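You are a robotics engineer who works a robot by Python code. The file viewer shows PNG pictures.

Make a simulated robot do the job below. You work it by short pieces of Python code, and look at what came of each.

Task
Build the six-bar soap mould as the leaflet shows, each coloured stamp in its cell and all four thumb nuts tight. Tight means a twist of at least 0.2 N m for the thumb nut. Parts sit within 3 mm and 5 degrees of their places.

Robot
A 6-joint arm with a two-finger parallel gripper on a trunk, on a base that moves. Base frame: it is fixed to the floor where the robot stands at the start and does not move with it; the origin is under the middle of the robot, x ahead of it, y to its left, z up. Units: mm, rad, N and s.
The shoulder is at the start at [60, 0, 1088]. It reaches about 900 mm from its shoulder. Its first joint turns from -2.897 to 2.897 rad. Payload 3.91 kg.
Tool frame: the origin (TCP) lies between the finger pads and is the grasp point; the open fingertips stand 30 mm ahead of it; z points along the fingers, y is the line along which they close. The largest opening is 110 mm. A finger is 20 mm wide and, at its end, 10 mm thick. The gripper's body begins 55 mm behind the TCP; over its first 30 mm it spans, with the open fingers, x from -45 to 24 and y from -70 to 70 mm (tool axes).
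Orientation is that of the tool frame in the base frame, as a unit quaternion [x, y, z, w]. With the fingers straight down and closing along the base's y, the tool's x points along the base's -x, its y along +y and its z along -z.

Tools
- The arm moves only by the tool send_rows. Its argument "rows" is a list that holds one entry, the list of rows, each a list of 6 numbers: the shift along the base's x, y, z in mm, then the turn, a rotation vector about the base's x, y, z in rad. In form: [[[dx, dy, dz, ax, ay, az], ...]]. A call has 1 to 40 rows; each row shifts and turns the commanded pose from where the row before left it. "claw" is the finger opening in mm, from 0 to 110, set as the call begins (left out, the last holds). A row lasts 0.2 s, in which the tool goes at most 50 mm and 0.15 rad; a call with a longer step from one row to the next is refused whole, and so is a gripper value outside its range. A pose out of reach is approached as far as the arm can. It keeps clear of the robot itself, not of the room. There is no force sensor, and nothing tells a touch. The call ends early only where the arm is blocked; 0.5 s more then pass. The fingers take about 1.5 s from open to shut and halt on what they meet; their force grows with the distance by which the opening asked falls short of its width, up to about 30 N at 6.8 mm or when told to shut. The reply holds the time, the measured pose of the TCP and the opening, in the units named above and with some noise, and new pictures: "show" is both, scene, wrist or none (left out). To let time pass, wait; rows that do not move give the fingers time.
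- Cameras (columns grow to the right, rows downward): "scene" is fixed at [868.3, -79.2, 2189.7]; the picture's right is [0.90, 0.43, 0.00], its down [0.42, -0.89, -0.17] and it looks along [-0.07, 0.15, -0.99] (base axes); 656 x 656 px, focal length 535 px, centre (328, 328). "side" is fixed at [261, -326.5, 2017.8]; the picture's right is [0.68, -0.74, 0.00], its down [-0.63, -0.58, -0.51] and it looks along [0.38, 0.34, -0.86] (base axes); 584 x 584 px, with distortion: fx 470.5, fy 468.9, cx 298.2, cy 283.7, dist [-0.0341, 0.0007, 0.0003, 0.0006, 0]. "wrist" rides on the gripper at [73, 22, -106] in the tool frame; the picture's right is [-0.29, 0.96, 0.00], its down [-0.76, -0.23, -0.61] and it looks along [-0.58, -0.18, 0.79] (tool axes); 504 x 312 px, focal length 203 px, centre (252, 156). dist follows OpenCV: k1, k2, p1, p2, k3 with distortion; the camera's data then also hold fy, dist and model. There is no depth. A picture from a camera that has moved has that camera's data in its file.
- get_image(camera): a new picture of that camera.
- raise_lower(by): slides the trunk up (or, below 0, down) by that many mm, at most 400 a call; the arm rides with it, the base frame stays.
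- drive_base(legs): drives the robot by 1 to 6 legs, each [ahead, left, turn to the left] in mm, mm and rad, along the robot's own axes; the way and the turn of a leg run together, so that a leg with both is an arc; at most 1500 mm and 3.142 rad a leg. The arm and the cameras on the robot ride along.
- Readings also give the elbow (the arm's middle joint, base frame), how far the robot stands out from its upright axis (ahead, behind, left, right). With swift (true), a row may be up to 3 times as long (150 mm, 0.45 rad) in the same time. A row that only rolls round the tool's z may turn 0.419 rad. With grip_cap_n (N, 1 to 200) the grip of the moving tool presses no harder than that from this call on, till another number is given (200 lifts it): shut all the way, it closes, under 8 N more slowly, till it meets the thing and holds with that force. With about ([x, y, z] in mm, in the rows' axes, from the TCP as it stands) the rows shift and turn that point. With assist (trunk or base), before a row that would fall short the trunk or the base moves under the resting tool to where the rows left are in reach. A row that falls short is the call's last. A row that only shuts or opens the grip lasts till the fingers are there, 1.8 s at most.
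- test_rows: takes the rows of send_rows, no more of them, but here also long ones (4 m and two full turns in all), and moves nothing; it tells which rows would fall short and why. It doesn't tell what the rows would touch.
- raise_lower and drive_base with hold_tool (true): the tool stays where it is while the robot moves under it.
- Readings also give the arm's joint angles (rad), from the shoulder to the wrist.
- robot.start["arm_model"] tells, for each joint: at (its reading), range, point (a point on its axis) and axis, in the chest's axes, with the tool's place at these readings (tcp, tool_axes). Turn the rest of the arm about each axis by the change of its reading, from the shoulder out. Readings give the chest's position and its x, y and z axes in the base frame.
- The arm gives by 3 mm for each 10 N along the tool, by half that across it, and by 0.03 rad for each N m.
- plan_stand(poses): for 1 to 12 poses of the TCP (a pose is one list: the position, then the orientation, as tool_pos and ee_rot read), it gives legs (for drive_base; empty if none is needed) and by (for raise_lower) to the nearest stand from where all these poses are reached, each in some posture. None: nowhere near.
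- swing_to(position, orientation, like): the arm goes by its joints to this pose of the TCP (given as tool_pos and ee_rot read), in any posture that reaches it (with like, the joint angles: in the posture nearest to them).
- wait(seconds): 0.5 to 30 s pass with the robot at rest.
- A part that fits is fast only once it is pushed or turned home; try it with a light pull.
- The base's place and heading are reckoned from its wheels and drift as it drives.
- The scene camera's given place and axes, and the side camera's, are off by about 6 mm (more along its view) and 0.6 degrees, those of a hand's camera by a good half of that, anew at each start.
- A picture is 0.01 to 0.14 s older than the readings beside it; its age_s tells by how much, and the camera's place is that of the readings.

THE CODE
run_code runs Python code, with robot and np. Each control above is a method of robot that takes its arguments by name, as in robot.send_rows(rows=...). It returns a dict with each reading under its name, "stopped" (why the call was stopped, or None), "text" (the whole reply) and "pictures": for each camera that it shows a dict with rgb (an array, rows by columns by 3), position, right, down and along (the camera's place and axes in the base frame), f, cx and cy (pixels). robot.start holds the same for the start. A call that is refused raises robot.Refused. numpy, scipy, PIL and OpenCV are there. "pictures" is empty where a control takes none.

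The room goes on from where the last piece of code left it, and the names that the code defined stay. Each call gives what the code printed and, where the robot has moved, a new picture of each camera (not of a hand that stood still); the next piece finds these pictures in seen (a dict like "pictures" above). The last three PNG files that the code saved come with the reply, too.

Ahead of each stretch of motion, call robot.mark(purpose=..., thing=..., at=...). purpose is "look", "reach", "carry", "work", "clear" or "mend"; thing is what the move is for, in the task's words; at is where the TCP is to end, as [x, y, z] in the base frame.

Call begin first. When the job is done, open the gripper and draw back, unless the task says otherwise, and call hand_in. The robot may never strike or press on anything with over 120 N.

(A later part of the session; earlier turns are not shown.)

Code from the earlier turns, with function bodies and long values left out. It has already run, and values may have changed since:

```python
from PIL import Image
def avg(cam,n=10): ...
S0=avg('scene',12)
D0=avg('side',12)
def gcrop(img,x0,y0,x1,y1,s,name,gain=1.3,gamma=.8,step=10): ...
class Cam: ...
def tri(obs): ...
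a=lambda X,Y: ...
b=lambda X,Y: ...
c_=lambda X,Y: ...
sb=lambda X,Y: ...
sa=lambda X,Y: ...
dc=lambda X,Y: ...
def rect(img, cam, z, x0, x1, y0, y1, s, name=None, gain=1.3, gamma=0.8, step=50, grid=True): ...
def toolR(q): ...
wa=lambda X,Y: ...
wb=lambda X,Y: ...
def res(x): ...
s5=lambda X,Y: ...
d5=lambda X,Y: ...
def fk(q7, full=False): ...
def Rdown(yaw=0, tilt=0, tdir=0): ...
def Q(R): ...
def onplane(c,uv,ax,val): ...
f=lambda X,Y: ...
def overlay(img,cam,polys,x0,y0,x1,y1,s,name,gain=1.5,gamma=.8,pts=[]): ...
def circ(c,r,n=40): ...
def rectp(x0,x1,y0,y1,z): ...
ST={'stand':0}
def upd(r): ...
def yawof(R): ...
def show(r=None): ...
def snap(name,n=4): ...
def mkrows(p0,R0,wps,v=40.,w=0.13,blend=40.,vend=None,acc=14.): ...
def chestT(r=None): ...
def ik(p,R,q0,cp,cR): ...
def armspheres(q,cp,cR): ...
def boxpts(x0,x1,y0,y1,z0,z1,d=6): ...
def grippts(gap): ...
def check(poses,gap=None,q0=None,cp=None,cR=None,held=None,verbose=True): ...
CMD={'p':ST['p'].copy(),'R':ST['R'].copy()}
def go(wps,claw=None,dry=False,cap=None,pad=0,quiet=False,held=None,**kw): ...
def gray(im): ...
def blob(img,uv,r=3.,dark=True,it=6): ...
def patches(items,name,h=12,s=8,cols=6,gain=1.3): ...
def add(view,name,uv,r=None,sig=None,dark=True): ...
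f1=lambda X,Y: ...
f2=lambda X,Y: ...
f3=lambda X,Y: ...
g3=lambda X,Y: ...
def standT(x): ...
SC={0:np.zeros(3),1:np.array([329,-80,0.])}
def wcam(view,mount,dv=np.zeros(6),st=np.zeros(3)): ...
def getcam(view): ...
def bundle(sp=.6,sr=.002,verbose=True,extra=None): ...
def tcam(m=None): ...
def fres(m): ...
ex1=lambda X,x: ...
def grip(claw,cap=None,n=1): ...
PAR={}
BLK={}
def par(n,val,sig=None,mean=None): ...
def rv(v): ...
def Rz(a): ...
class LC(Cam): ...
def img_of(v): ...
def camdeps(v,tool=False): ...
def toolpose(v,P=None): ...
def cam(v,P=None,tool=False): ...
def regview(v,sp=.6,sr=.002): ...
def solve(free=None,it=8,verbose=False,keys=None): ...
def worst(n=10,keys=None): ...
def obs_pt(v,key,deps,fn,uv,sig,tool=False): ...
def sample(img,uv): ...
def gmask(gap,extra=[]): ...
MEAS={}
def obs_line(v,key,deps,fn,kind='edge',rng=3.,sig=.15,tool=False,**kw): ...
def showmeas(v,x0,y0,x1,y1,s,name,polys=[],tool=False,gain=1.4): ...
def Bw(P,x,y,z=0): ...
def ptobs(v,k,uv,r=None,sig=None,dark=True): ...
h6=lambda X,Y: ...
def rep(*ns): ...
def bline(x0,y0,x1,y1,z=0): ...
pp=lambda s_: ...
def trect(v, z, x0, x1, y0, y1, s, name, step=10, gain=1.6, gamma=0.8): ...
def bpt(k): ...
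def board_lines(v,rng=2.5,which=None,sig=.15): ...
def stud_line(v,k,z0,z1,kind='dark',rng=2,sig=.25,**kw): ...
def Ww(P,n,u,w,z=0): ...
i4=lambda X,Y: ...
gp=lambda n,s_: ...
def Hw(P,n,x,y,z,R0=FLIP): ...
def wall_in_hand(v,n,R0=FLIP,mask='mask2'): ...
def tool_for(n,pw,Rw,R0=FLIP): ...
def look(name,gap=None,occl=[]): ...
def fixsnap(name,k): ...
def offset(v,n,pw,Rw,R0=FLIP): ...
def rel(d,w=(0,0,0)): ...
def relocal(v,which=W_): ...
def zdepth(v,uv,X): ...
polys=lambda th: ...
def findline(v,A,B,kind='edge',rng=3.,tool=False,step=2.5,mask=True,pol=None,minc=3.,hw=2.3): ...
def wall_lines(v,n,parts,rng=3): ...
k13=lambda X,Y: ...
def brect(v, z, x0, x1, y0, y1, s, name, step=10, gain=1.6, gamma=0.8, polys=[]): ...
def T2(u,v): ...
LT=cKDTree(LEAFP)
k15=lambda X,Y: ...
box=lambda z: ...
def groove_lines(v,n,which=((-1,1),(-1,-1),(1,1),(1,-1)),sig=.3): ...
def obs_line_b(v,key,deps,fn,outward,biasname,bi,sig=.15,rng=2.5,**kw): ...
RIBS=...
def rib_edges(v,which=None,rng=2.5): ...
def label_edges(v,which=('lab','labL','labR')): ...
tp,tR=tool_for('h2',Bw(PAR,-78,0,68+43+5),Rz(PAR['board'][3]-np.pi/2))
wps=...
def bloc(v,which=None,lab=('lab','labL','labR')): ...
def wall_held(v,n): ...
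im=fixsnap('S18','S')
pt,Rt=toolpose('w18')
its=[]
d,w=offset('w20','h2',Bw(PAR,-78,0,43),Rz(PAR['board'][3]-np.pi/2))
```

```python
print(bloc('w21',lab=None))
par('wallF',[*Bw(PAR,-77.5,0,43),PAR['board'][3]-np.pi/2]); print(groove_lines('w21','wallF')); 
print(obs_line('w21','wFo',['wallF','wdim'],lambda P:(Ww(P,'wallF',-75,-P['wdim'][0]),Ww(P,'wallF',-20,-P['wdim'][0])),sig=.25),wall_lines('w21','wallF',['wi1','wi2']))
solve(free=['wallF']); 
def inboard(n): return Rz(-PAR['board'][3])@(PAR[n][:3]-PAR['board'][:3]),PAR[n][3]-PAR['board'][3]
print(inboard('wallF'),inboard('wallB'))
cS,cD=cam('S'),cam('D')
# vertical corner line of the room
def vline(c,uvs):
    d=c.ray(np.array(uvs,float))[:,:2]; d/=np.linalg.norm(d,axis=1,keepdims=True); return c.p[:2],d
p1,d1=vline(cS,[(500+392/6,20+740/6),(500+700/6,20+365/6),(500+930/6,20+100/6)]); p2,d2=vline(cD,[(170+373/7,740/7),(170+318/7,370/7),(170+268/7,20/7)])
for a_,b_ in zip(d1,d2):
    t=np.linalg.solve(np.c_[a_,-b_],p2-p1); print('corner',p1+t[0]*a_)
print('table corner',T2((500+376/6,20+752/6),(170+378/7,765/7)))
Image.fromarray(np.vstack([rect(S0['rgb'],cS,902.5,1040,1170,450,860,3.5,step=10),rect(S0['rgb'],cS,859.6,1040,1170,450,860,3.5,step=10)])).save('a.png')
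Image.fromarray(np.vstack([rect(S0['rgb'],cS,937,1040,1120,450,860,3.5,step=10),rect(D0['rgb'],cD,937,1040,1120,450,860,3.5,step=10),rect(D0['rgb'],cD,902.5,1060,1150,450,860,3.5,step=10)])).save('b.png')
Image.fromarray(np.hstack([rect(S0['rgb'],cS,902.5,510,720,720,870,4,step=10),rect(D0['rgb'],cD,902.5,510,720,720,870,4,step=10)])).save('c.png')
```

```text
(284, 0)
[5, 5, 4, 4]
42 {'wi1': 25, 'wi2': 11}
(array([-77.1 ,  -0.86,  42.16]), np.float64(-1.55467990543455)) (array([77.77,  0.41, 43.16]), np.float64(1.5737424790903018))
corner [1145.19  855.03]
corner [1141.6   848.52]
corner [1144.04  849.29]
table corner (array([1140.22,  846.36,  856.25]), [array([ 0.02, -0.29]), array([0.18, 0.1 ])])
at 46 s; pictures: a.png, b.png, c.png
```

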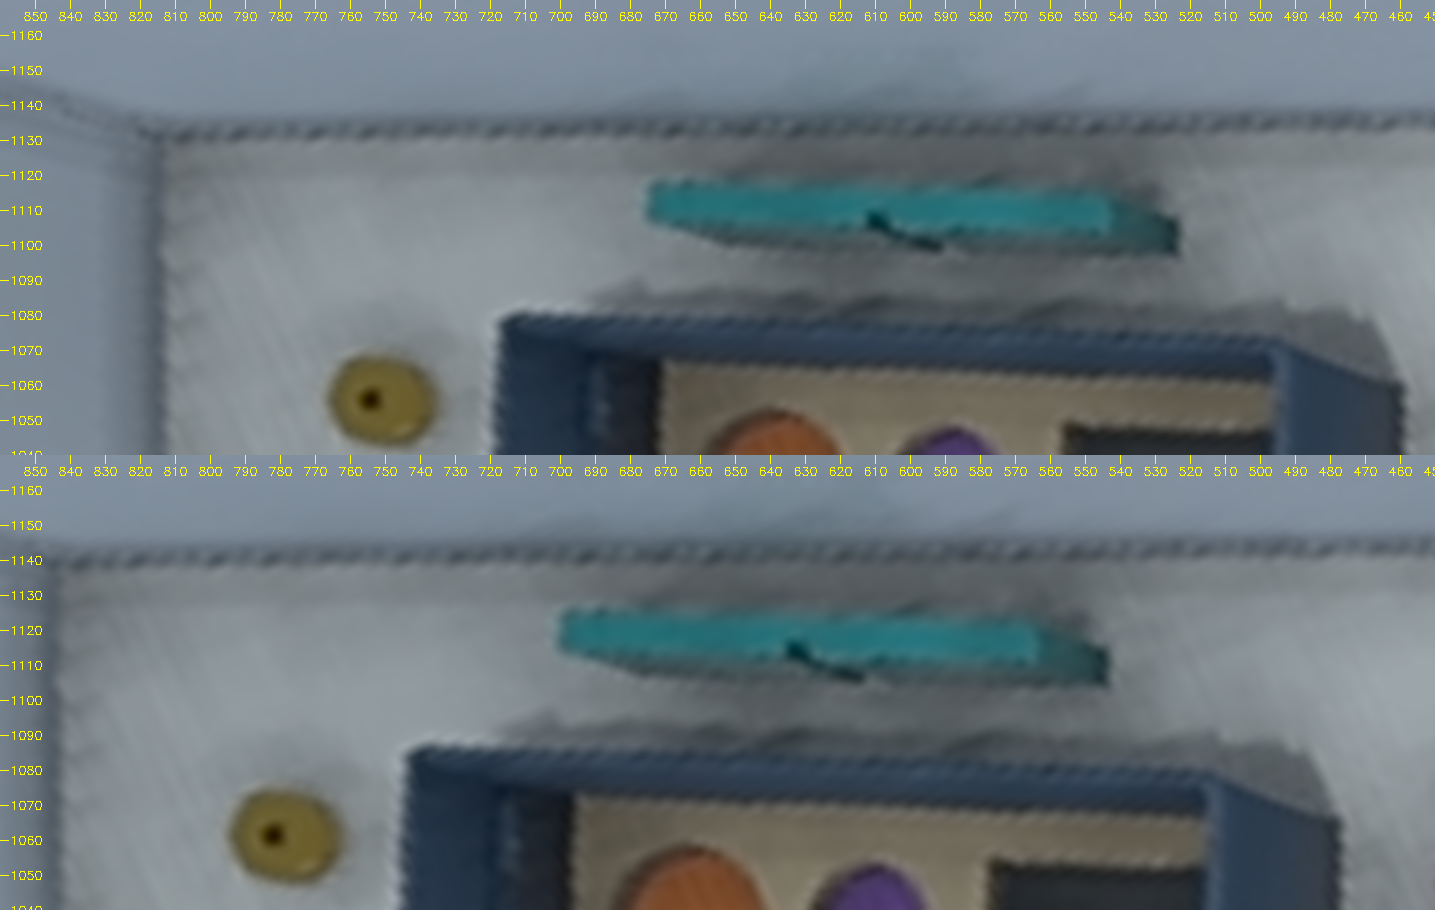

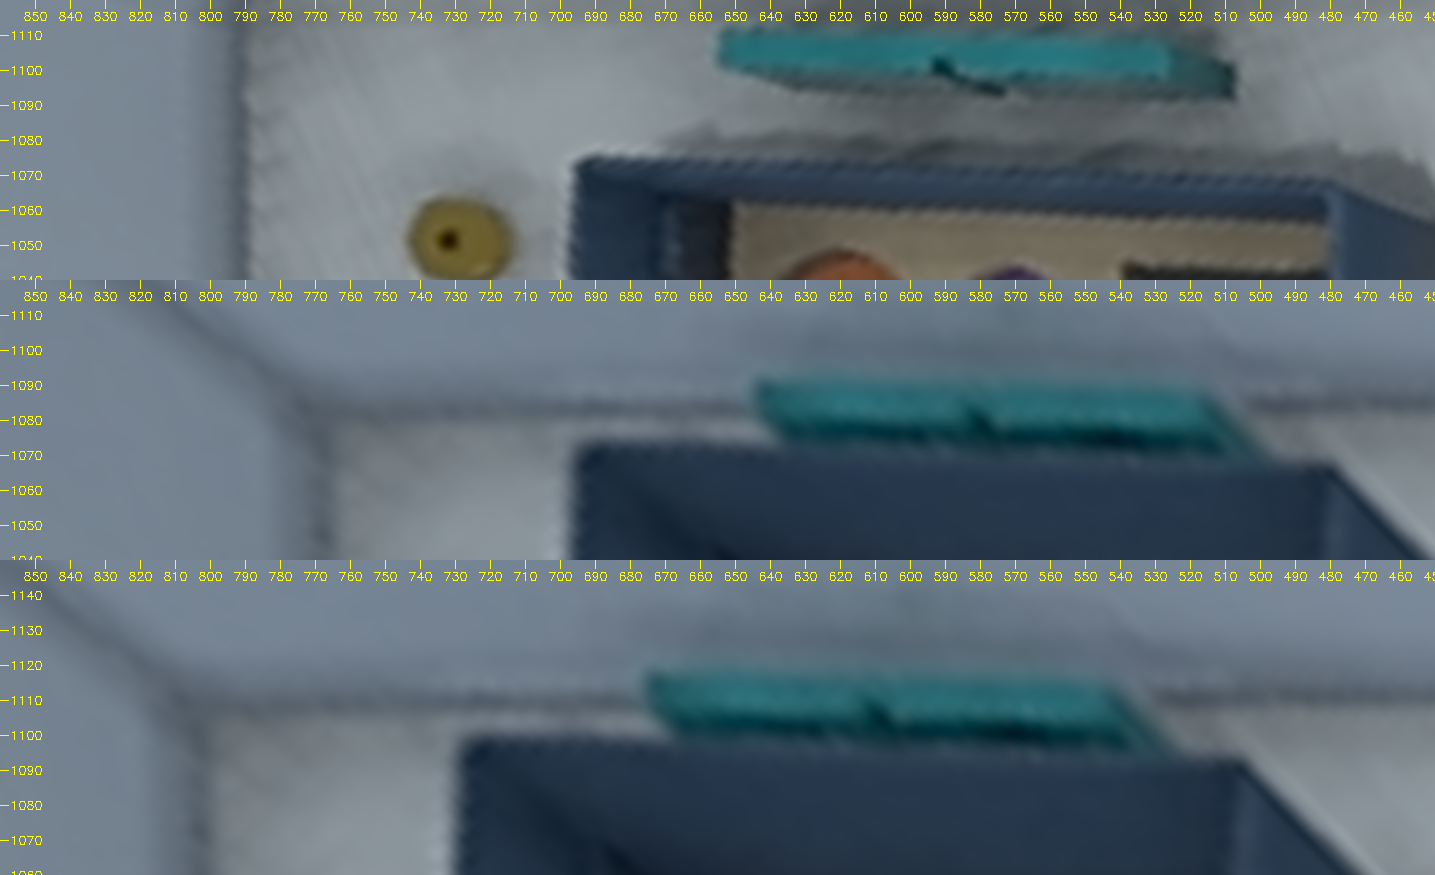

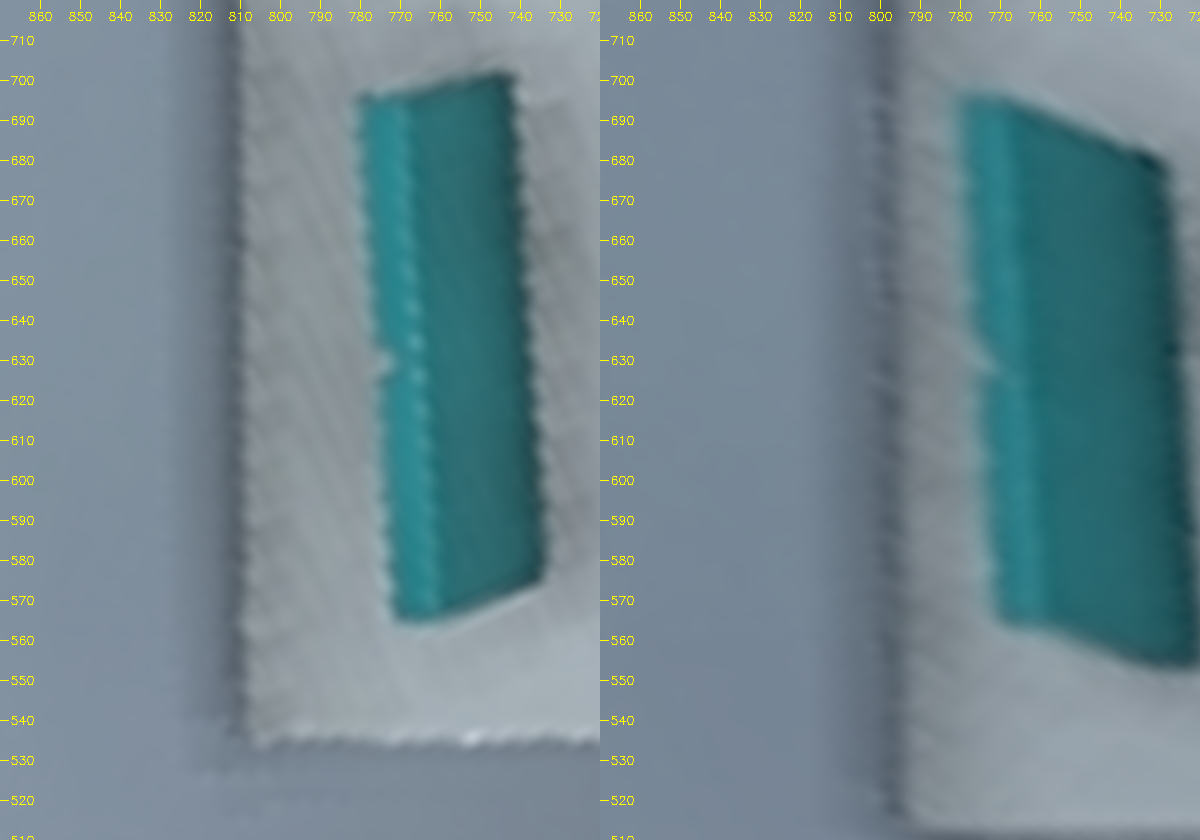

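```python
def boxedges(x0,x1,y0,y1,z0,z1):
    return np.array([[x0,y0,z0],[x1,y0,z0],[x1,y1,z0],[x0,y1,z0],[x0,y0,z0],[x0,y0,z1],[x1,y0,z1],[x1,y0,z0],[x1,y0,z1],[x1,y1,z1],[x1,y1,z0],[x1,y1,z1],[x0,y1,z1],[x0,y1,z0],[x0,y1,z1],[x0,y0,z1]],float)
pt,Rt=toolpose('w15')
G=[boxedges(-24,24,-55,55,-78,-58),boxedges(-45,24,-52,52,-125,-78),boxedges(55,98,0,45,-135,-95)]
ims=[]
for v,box in(('D15',(420,300,520,400)),('S15',(185,470,285,570))):
    ims.append(np.vstack([overlay(img_of(v),cam(v),[g@Rt.T+pt for g in G],*box,7,None,gain=2.2),overlay(img_of(v),cam(v),[],*box,7,None,gain=2.2)]))
Image.fromarray(np.hstack(ims)).save('a.png')
pt,Rt=toolpose('w21'); fixsnap('S21','S')
Image.fromarray(np.hstack([overlay(img_of('S21'),cam('S'),pl,270,95,360,190,8,None,gain=2.2) for pl in([g@Rt.T+pt for g in G],[])])).save('b.png')
```

```text
at 46 s; pictures: a.png, b.png
```

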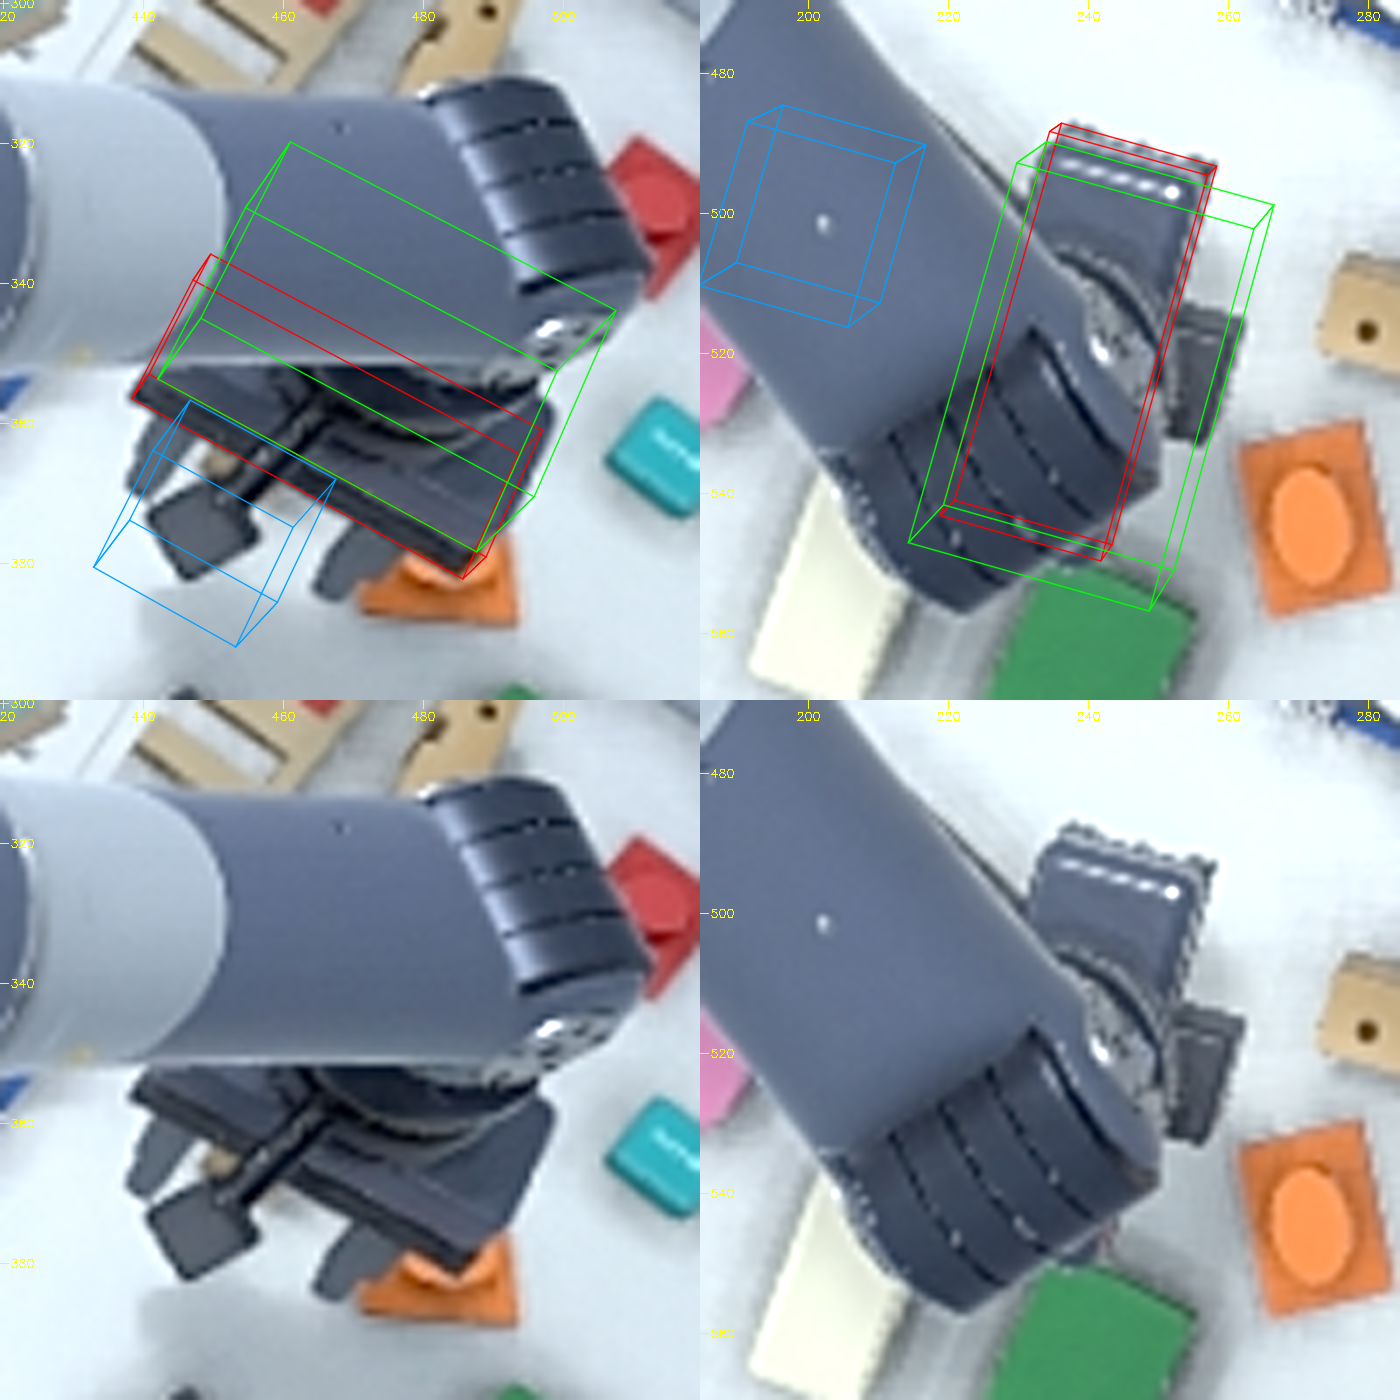

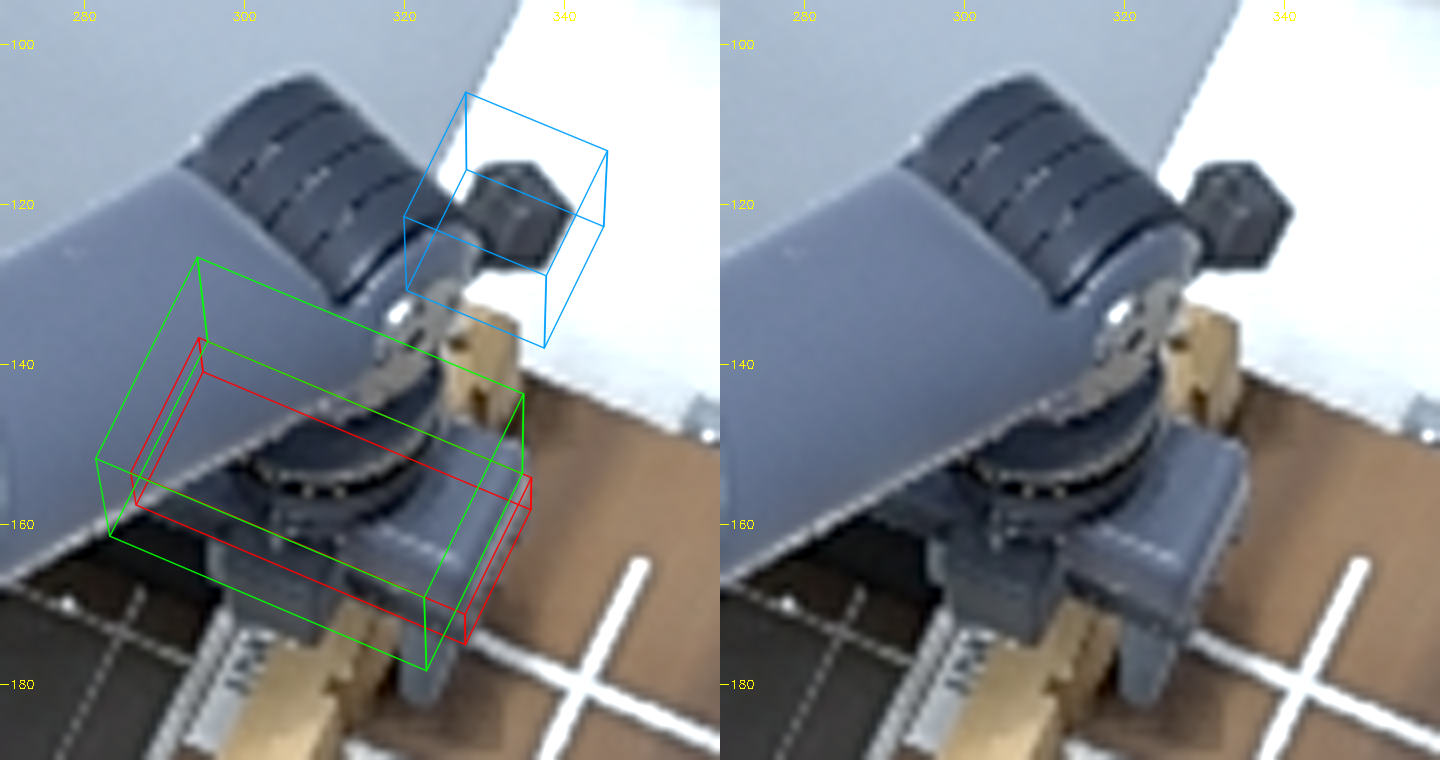

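```python
def grippts(gap):
    h=gap/2; o=[boxpts(-24,24,-55,55,-118,-56),boxpts(-45,-24,-18,18,-110,-60),boxpts(62,98,5,42,-132,-96)]
    for s_ in(1,-1):
        for (t,z0,z1) in((10,2,30),(15.5,-58,2)):
            y=sorted([s_*h,s_*(h+t)]); o.append(boxpts(-10,10,y[0],y[1],z0,z1,4))
    return np.vstack(o)
XW,YW=1144.,843.
def check(poses,gap=None,q0=None,cp=None,cR=None,held=None,verbose=True):
    q=np.array(q0 if q0 is not None else ST['r']['joint angles']); 
    if cp is None: cp,cR=chestT()
    G=grippts(ST['gap'] if gap is None else gap); 
    if held is not None: G=np.vstack([G,held])
    m=[];qs=[]
    for p,R in poses:
        q,e=ik(p,R,q,cp,cR); c,r_=armspheres(q,cp,cR); g=G@R.T+p
        m.append([e,(LT.query(c)[0]-r_).min(),LT.query(g)[0].min(),min((XW-c[:,0]-r_).min(),(XW-g[:,0]).min()),min((YW-c[:,1]-r_).min(),(YW-g[:,1]).min()),g[:,2].min()]); qs.append(q)
    m=np.array(m);qs=np.array(qs)
    if verbose: print('n',len(poses),'ikerr %.1f'%m[:,0].max(),'arm-leaf %.0f grip-leaf %.0f back %.0f left %.0f zmin %.1f'%tuple(m[:,1:].min(0)),'\n q min',qs.min(0),'\n q max',qs.max(0),'end',qs[-1])
    return m,qs
robot.mark(purpose='clear',thing='side wall',at=[680,500,1020])
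go([([576,467,1000],Rdown(-89.4)),([680,500,1020],Rdown(-45))],blend=35)
look('w22')
robot.mark(purpose='reach',thing='end wall',at=[630,770,915])
r=upd(robot.drive_base(legs=[[0,570,0]],hold_tool=True)); ST['stand']=2; SC[2]=np.array([*r['robot x, y, heading'][:2],0.]); print(r['text'])
look('w23')
```

```text
t 48.4 pos [681.4, 500.6, 1019.7] yaw -44.82 z-axis [0.0011, -0.0026, -1.0] gap 50.3 stopped None q [-1.105, 1.119, 0.0, 0.503, -0.003, 1.52, 1.883] base [328.8, -79.8, -0.007] chest z 1086.9
  err [ 1.4  0.6 -0.3] [-0.0026, -0.0011, 0.0032]
clock: 60.0
tool_pos: [677.8, 503.5, 1020.1]
ee_rot: [0.379, 0.925, -0.002, 0.002]
finger_gap: 50.3
joint angles: [-0.037, 0.192, 0.0, 2.021, -0.003, 0.927, 0.819]
elbow: [425.9, 491.7, 1450.1]
trunk travel left (down, up): [-528.0, 62.0]
robot x, y, heading: [328.5, 493.5, 0.002]
stands out: [408.0, 296.0, 296.0, 296.0]
chest position: [326.4, 493.1, 1087.1]
chest axes: [[1.0, 0.0015, -0.0002], [-0.0015, 1.0, -0.0004], [0.0002, 0.0004, 1.0]]
at 60 s; pictures: scene, wrist, side
```

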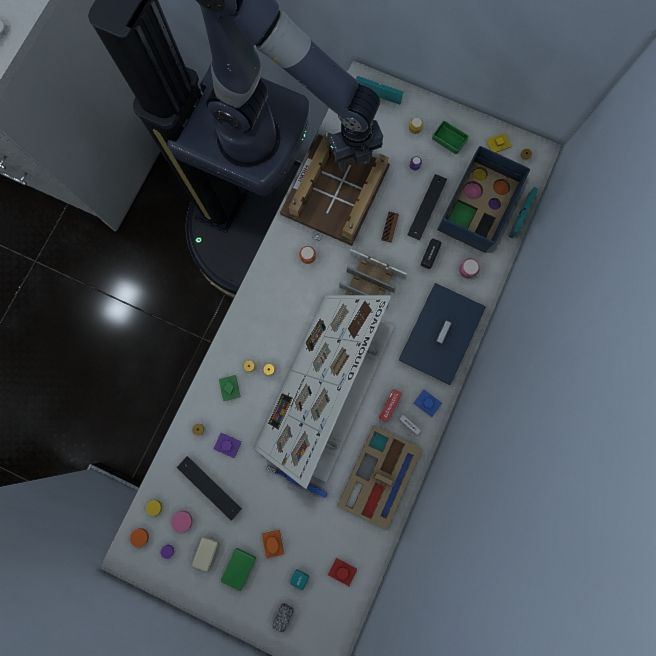

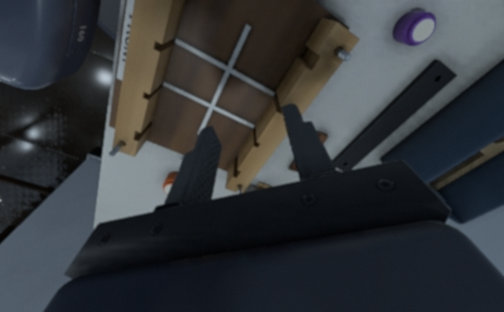

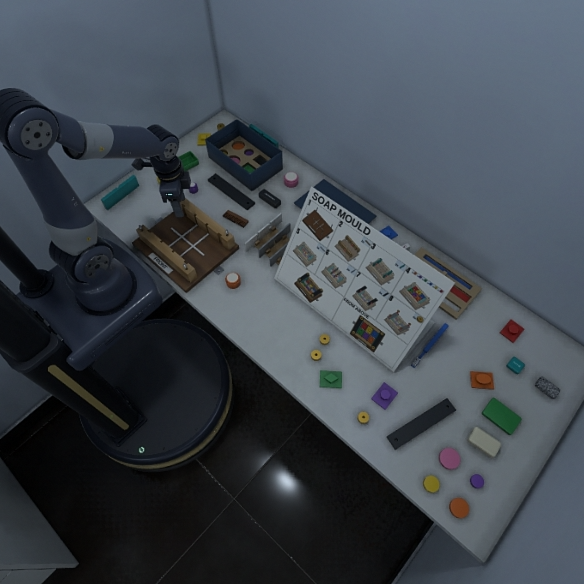

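```python
CMD['p']=ST['p'].copy(); CMD['R']=Rdown(yawof(ST['R']))
print(bloc('w22',['cx1','cx2','cx3','cx4','cy2','cy3'],lab=None))
cr=lambda v:[[Bw(PAR,-62,25.5),Bw(PAR,62,25.5)],[Bw(PAR,-62,-25.5),Bw(PAR,62,-25.5)],[Bw(PAR,0,-74),Bw(PAR,0,74)]]
Image.fromarray(np.vstack([overlay(img_of(v),cam(v),cr(v),90,0,470,200,3.5,None,gain=2) for v in('w22','w23')])).save('a.png')
```

```text
(182, 0)
at 60 s; pictures: a.png
```

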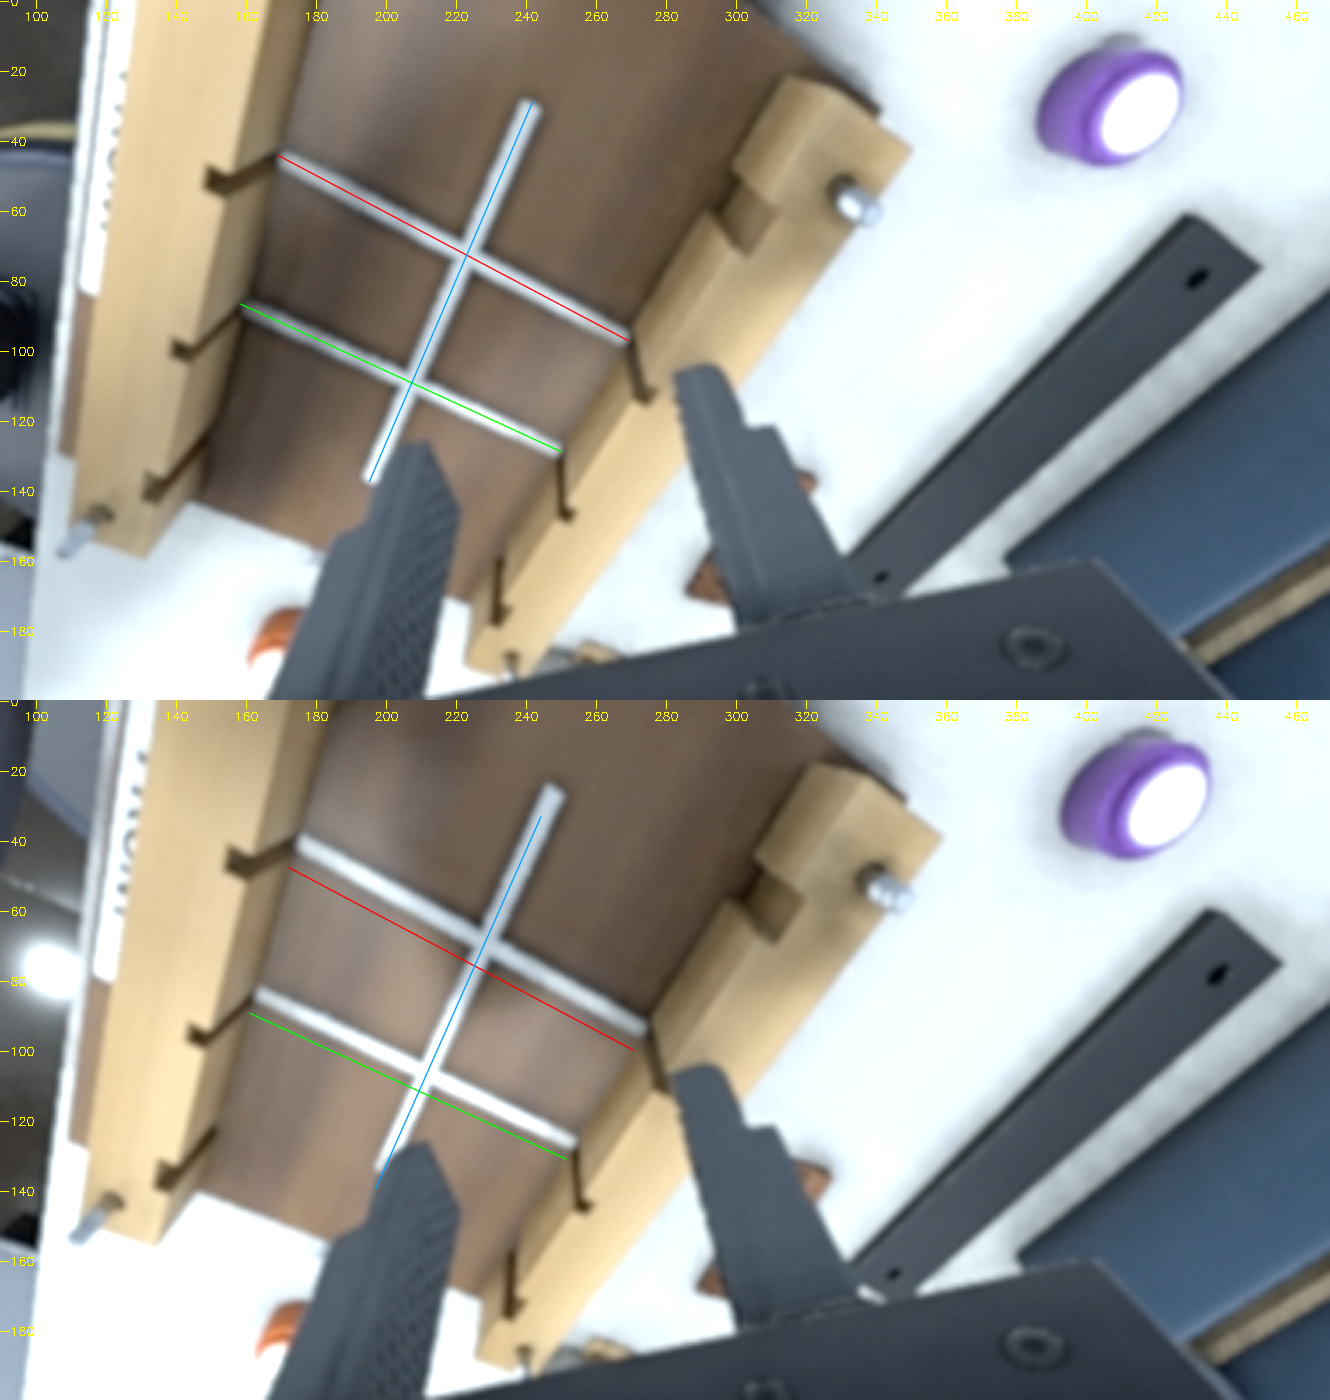

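```python
k23=lambda X,Y:(90+X/3.5,(Y%700)/3.5)
ptobs('w23','cross1',k23(485,945),sig=.7);ptobs('w23','cross2',k23(428,1077),sig=.7);ptobs('w23','l1',k23(555,786),sig=.7)
ptobs('w23','b2h1',k23(1218,975),4,sig=.4);ptobs('w23','b2h2',k23(895,1274),2.5,sig=.3);ptobs('w22','b2h1',k23(1198,277),4,sig=.4);ptobs('w22','b2h2',k23(880,578),2.5,sig=.3)
ptobs('w23','vjar',k23(1167,805),sig=.7);ptobs('w22','vjar',k23(1141,112),sig=.7)
solve(free=['st2','dv_w23']); print(rib_edges('w23',['cx1','cx2','cx3','cx4','cy2','cy3'])); 
for n in('wallB','wallF'): BLK['seat',n]=([n,'wdim','board'],(lambda n:lambda P:(P[n][2]-P['wdim'][2]-P['board'][2])/.1)(n))
PAR['wallF'][3]=PAR['board'][3]-np.pi/2
for k in [k for k in BLK if k[0]=='w21' and 'wallFwi' in k[1]]: BLK.pop(k)
for v in('w22','w23'):
    print(wall_lines(v,'wallB',['wo'],rng=2.5),obs_line(v,'wBe',['wallB','wdim'],lambda P:(Ww(P,'wallB',P['wdim'][3],-7),Ww(P,'wallB',P['wdim'][3],13)),rng=2.5,sig=.3),wall_lines(v,'wallF',['wi1','wi2','wi3'],rng=2.5))
print(wall_lines('w18','wallB',['wo','wi1','wi2']),wall_lines('w19','wallB',['wo','wi1','wi2']))
solve(verbose=True); worst(10); rep('st2','mount','board','wdim','table'); print(inboard('wallF'),inboard('wallB'))
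def W2R(p,R=None):
    st=PAR['st%d'%ST['stand']]; o=SC[ST['stand']]; Rs=Rz(st[2]); q=Rs.T@(np.array(p,float)-o-[st[0],st[1],0])+o
    return q if R is None else (q,Rs.T@R)
def R2W(p,R=None):
    st=PAR['st%d'%ST['stand']]; o=SC[ST['stand']]; Rs=Rz(st[2]); q=Rs@(np.array(p,float)-o)+o+[st[0],st[1],0]
    return q if R is None else (q,Rs@R)
def gow(wps,**k): return go([W2R(p,R) for p,R in wps],**k)
Image.fromarray(np.vstack([brect('w22',43,-95,95,-120,120,4,None,gain=2),])).save('a.png')
robot.mark(purpose='reach',thing='end wall',at=W2R([630,770,913]).tolist())
gow([([640,700,1000],Rdown(-5)),([632,760,985],Rdown(3.5))],claw=36,blend=60)
look('w24')
rect(img_of('w24'),cam('w24'),902.5,540,720,720,850,6,'b.png',step=10);
```

```text
182
{'wo': 53} 8 {'wi1': 17, 'wi2': 13, 'wi3': 9}
{'wo': 55} 6 {'wi1': 15, 'wi2': 14, 'wi3': 10}
{'wo': 60, 'wi1': 13, 'wi2': 18} {'wo': 62, 'wi1': 13, 'wi2': 20}
cost 18952.0 nres 4929 npar 319 it 7
[(('w15', 'ebot'), np.float64(696.9), np.float64(696.9)), (('w15', 'etop'), np.float64(660.7), np.float64(660.7)), (('w15', 'w2h1'), np.float64(20.4), np.float64(-17.5)), (('w13', 'sBRt'), np.float64(4.8), np.float64(2.0)), (('w7', 'sBRt'), np.float64(4.7), np.float64(1.1)), (('w15', 'b1h2'), np.float64(3.9), np.float64(-2.6)), (('S', 'sBRt'), np.float64(3.0), np.float64(3.0)), (('w7', 'b2h1'), np.float64(2.8), np.float64(-0.8)), (('S', 'w1h2'), np.float64(2.7), np.float64(-1.7)), (('T', 'f6'), np.float64(2.6), np.float64(-1.7))]
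st2 [-1.3606, -10.6362, 0.0084] sd [0.673, 1.02, 0.002]
mount [3.1829, 0.5836, 3.4523, -0.0006, -0.0311, -0.0142] sd [0.212, 0.196, 0.415, 0.001, 0.001, 0.001]
board [650.0152, 468.0155, 882.9852, 0.0207] sd [0.175, 0.173, 0.464, 0.001]
wdim [10.1801, 15.9519, 42.5005, 114.5263, 3.3938, 73.5] sd [0.123, 0.128, 0.194, 0.137, 0.025, 2.0]
table [715.0709] sd [4.792]
(array([-76.89,   0.57,  42.52]), np.float64(-1.5736947140640845)) (array([76.76,  0.05, 42.48]), np.float64(1.5782924246554175))
t 62.5 pos [635.6, 769.2, 985.5] yaw 2.64 z-axis [0.0001, -0.004, -1.0] gap 36.4 stopped None q [-0.834, 0.45, 0.0, 1.81, -0.003, 0.883, 0.792] base [328.5, 493.4, 0.002] chest z 1088.0
  err [-0.07  1.12  0.5 ] [-0.004, -0.0001, -0.0067]
at 62 s; pictures: scene, wrist, side, a.png, b.png
```

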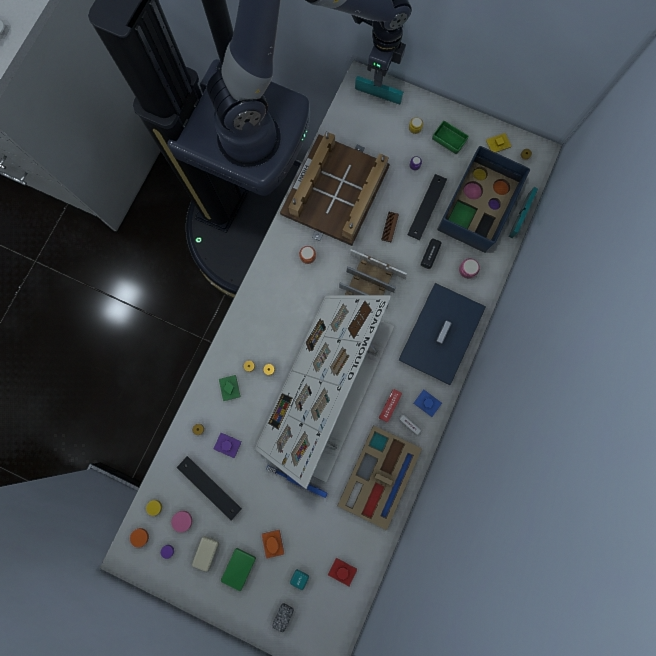

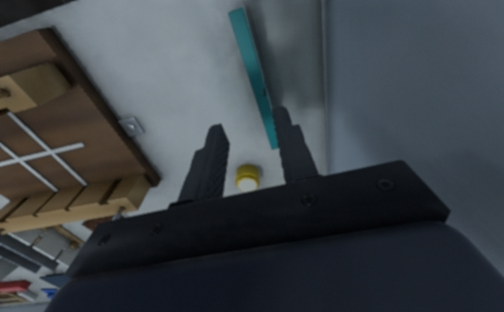

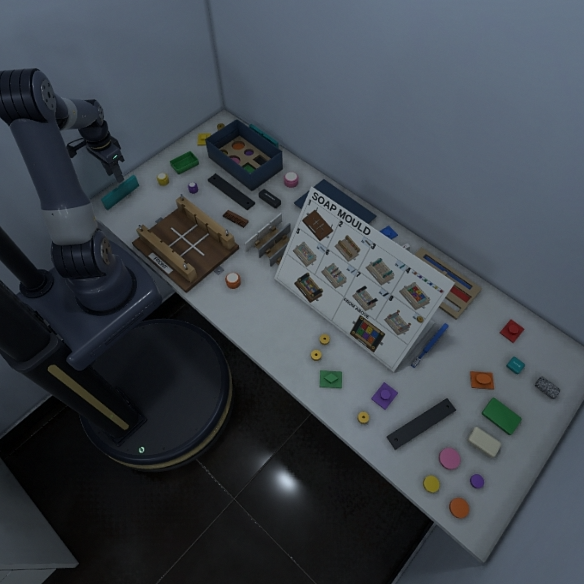

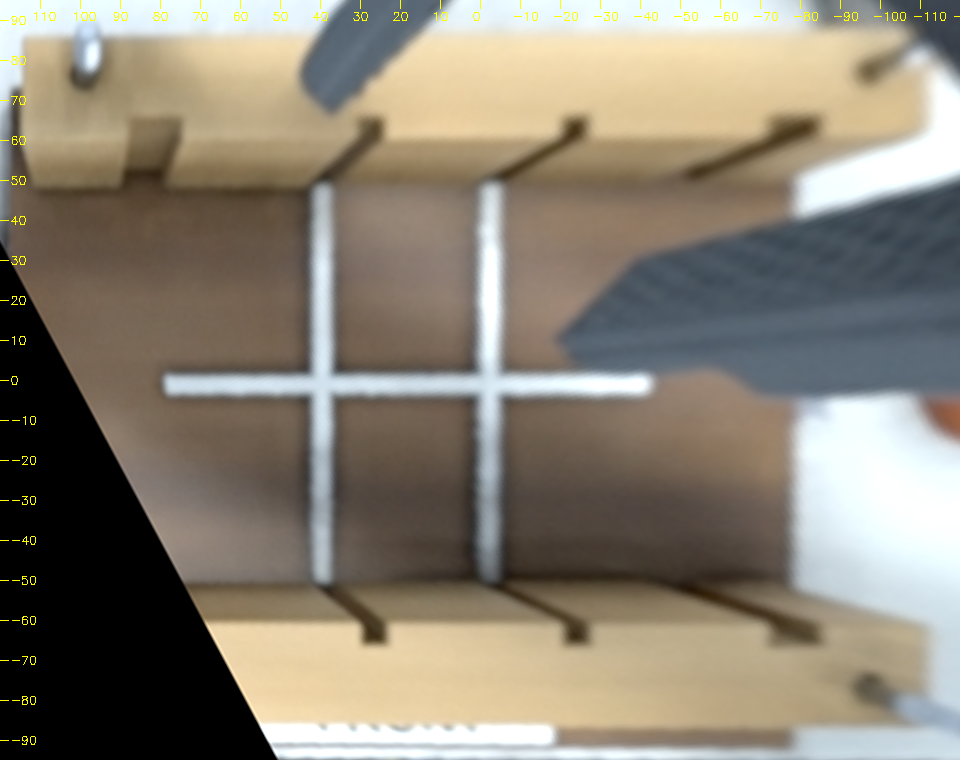

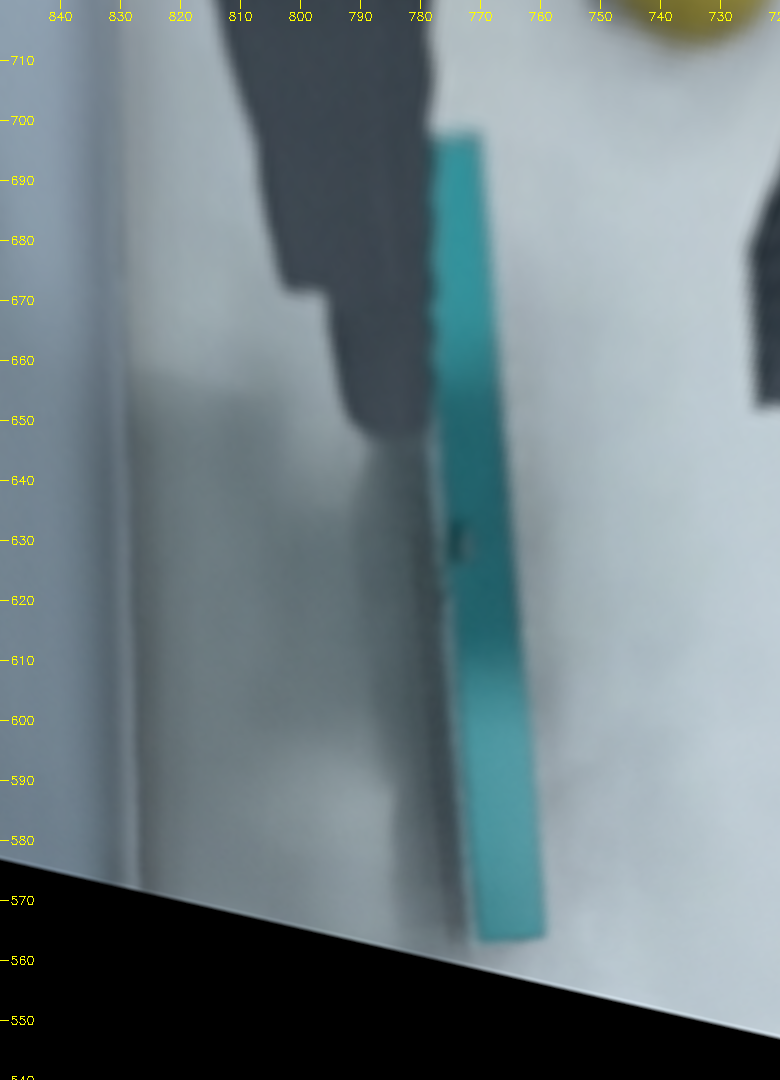

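```python
def line_from(v,key,deps,fn,sig):
    uv=MEAS[v,key]; b=cam(v); rays=b.ray(uv)@b.R.T; rays/=rays[:,2:]; sg=sig*np.sqrt(max(1,len(uv)/3))
    def f(P):
        c=cam(v,P); A,B=fn(P); nrm=np.cross(c.R@(A-c.p),c.R@(B-c.p)); return rays@nrm/np.hypot(nrm[0],nrm[1])*c.fx/sg
    BLK[v,key]=(camdeps(v)+deps,f)
line_from('w15','etop',['wall2','wdim'],lambda P:(Ww(P,'wall2',-P['wdim'][3],-7),Ww(P,'wall2',-P['wdim'][3],13)),.2)
line_from('w15','ebot',['wall2','wdim','table'],lambda P:(np.r_[Ww(P,'wall2',-P['wdim'][3],-7)[:2],P['table']],np.r_[Ww(P,'wall2',-P['wdim'][3],13)[:2],P['table']]),.2)
PAR['table'][0]=859.6
solve(verbose=True,it=15); worst(10); rep('st2','mount','board','wdim','table'); print(inboard('wallF'),inboard('wallB'))
Image.fromarray(np.vstack([brect('w22',42.6,-95,95,-120,120,5,None,gain=2),])).save('a.png')
rect(img_of('w24'),cam('w24'),902.5,540,720,720,850,6,'b.png',step=10);
```

```text
cost 844.8 nres 4929 npar 319 it 3
[(('w7', 'bFL'), np.float64(2.5), np.float64(2.0)), (('S', 'sBRt'), np.float64(2.2), np.float64(1.9)), (('w12', 'cx2-1'), np.float64(2.0), np.float64(1.2)), (('w1', 'orange'), np.float64(1.9), np.float64(0.4)), (('w6', 'labR'), np.float64(1.9), np.float64(1.9)), (('w13', 'labR'), np.float64(1.9), np.float64(1.8)), (('T', 'f6'), np.float64(1.8), np.float64(-0.8)), (('w7', 'labR'), np.float64(1.8), np.float64(1.7)), (('S', 'screw'), np.float64(1.7), np.float64(-0.9)), (('S', 'sFRt'), np.float64(1.6), np.float64(1.2))]
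st2 [0.2935, -10.4705, 0.005] sd [0.674, 1.017, 0.002]
mount [-0.9884, -0.0502, 4.139, -0.0068, -0.0051, -0.0046] sd [0.204, 0.187, 0.376, 0.001, 0.001, 0.001]
board [650.3763, 468.0872, 879.0908, 0.0093] sd [0.175, 0.173, 0.427, 0.001]
wdim [10.3299, 16.1897, 42.28, 114.1098, 3.3646, 73.5] sd [0.123, 0.128, 0.191, 0.118, 0.025, 2.0]
table [860.9211] sd [0.694]
(array([-77.53,  -0.5 ,  42.25]), np.float64(-1.5682870552760066)) (array([77.54,  0.52, 42.3 ]), np.float64(1.569413462801672))
at 62 s; pictures: a.png, b.png
```

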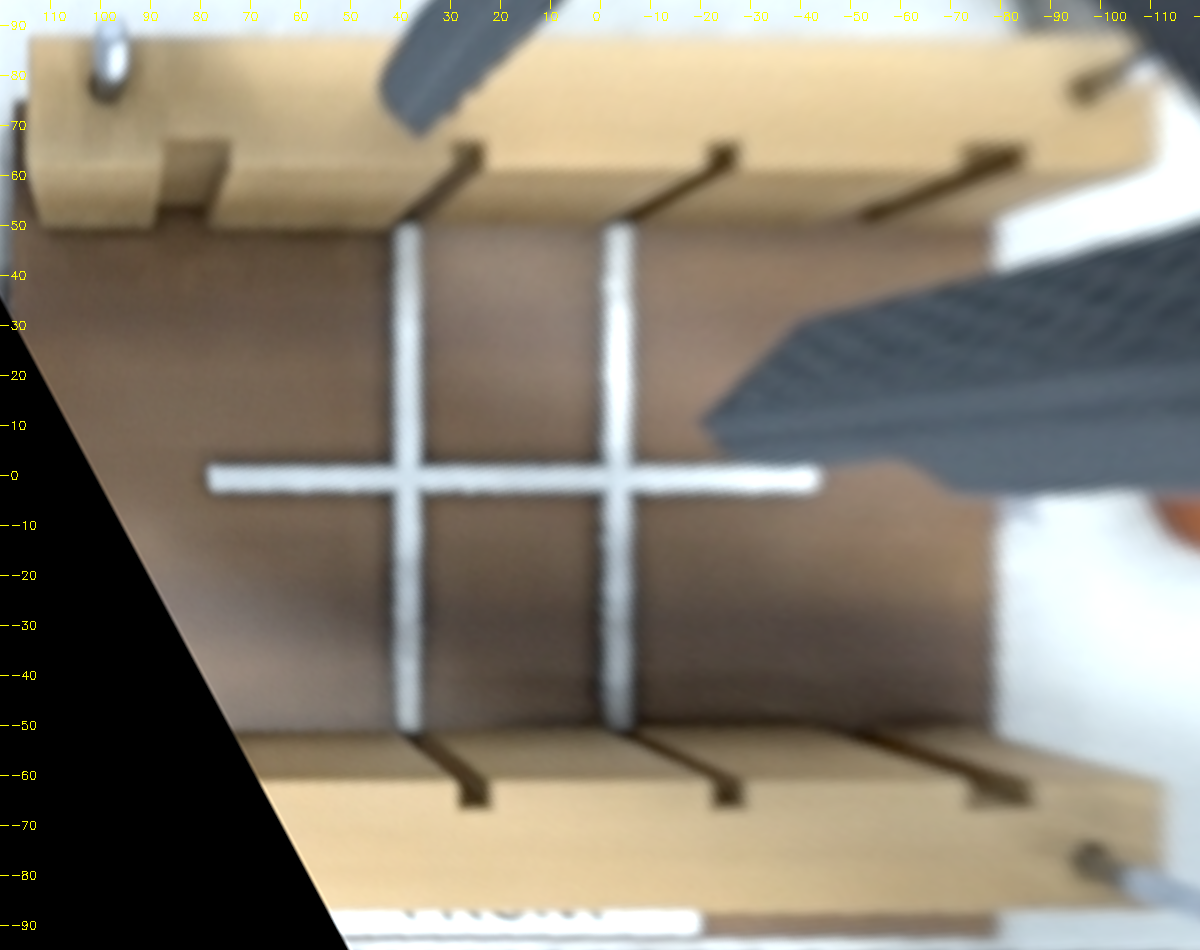

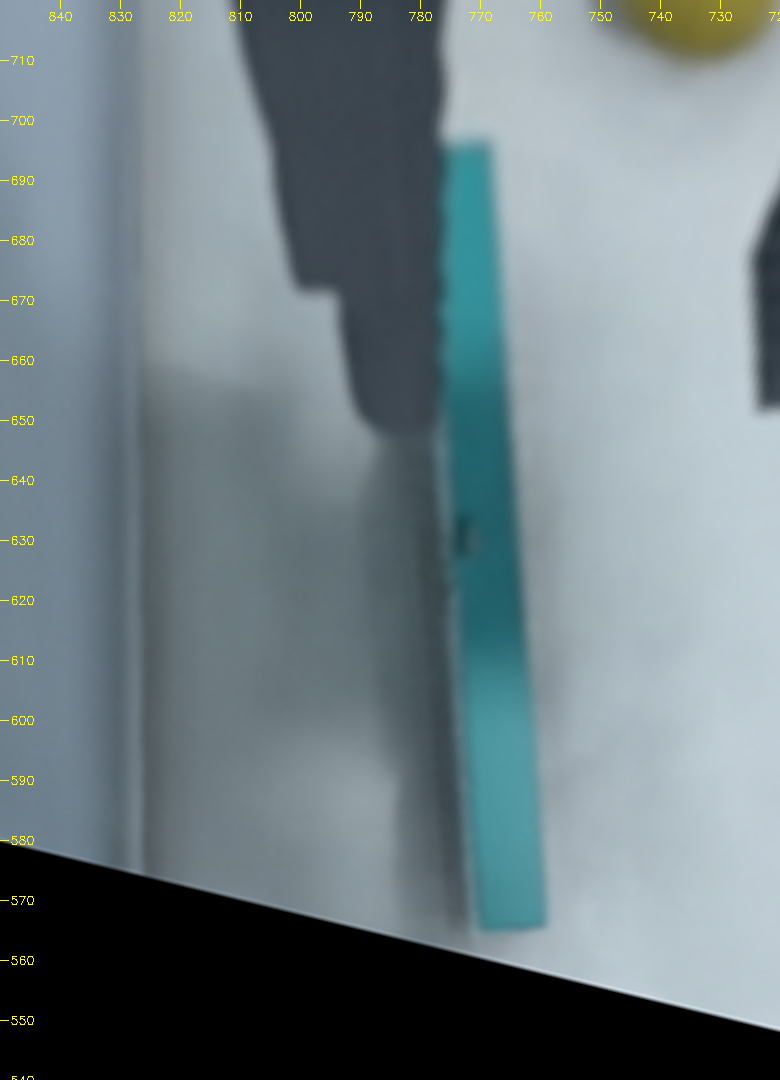

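```python
par('tdim',[65.7,5.5,42.3,3.4],[2,1,.5,1]); par('teal1',[630.7,769,903.2,np.radians(3.9)])
BLK['seat','teal1']=(['teal1','tdim','table'],lambda P:(P['teal1'][2]-P['tdim'][2]-P['table'][0])/.1)
BLK['h','teal']=(['tdim','wdim'],lambda P:(P['tdim'][2]-P['wdim'][2])/.3)
def teal_lines(v,n,parts,rng=3,sig=.25,tool=False,**kw):
    t=lambda P:P['tdim']; F=(lambda P,u,w,z=0:Hw(P,n,u,w,z)) if tool else (lambda P,u,w,z=0:Ww(P,n,u,w,z))
    D={'o':lambda P:(F(P,-62,-t(P)[1]),F(P,62,-t(P)[1])),'o-':lambda P:(F(P,-62,-t(P)[1]),F(P,-20,-t(P)[1])),
       'i-':lambda P:(F(P,-62,t(P)[1]),F(P,-20,t(P)[1])),'i+':lambda P:(F(P,8,t(P)[1]),F(P,62,t(P)[1])),
       'b-':lambda P:(F(P,-62,t(P)[1],-t(P)[2]),F(P,-20,t(P)[1],-t(P)[2])),
       'e-':lambda P:(F(P,-t(P)[0],-3.5),F(P,-t(P)[0],3.5)),'e+':lambda P:(F(P,t(P)[0],-3.5),F(P,t(P)[0],2))}
    return {k:obs_line(v,n+k,[n,'tdim'],D[k],rng=rng,sig=sig,tool=tool,step=(1 if k[0]=='e' else 2.5),**kw) for k in parts}
pol=dict()
print(teal_lines('w24','teal1',['o','i-','e-']),teal_lines('w24','teal1',['e+'],mask=False))
print(rib_edges('w24',['cx1','cx2','cy2','cy3','cx3','cx4']))
ptobs('w24','yjar',(247.5,185.5),sig=1)
solve(verbose=True); worst(5,keys=lambda k:k[0]=='w24'); rep('teal1','tdim','st2','dv_w24','table')
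showmeas('w24',0,0,330,200,4.5,'a.png')
c=PAR['teal1'][:3]; yw=np.degrees(PAR['teal1'][3])
gow([([c[0],c[1],950],Rdown(yw)),([c[0],c[1],912.5],Rdown(yw))],v=25)
look('w25')
trect('w25',9.5,-50,85,-30,30,8,'b.png',gain=2);
```

```text
{'o': 54, 'i-': 23, 'e-': 9} {'e+': 4}
142
cost 860.0 nres 5165 npar 333 it 2
[(('w24', 'teal1e-'), np.float64(0.5), np.float64(-0.0)), (('w24', 'cx1+1'), np.float64(0.5), np.float64(0.1)), (('w24', 'yjar'), np.float64(0.4), np.float64(0.3)), (('w24', 'cy3+1'), np.float64(0.4), np.float64(-0.2)), (('w24', 'cx4+1'), np.float64(0.3), np.float64(-0.2))]
teal1 [629.262, 770.0076, 903.2204, 0.0743] sd [0.611, 0.535, 0.755, 0.004]
tdim [65.7015, 6.6404, 42.2938, 3.4] sd [0.31, 0.101, 0.289, 1.0]
st2 [0.0036, -10.6974, 0.0061] sd [0.567, 0.791, 0.002]
dv_w24 [-0.2663, 0.1671, 0.2978, -0.0023, 0.0015, 0.0002] sd [0.494, 0.494, 0.489, 0.001, 0.001, 0.001]
table [860.9263] sd [0.688]
t 63.9 pos [630.5, 777.0, 912.3] yaw 3.90 z-axis [0.002, 0.0001, -1.0] gap 36.4 stopped None q [-0.862, 0.628, 0.0, 1.845, 0.0, 0.665, 0.796] base [328.5, 493.4, 0.002] chest z 1088.0
  err [-0.51 -1.86 -0.2 ] [0.0001, -0.002, -0.0002]
at 64 s; pictures: scene, wrist, side, a.png, b.png
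```

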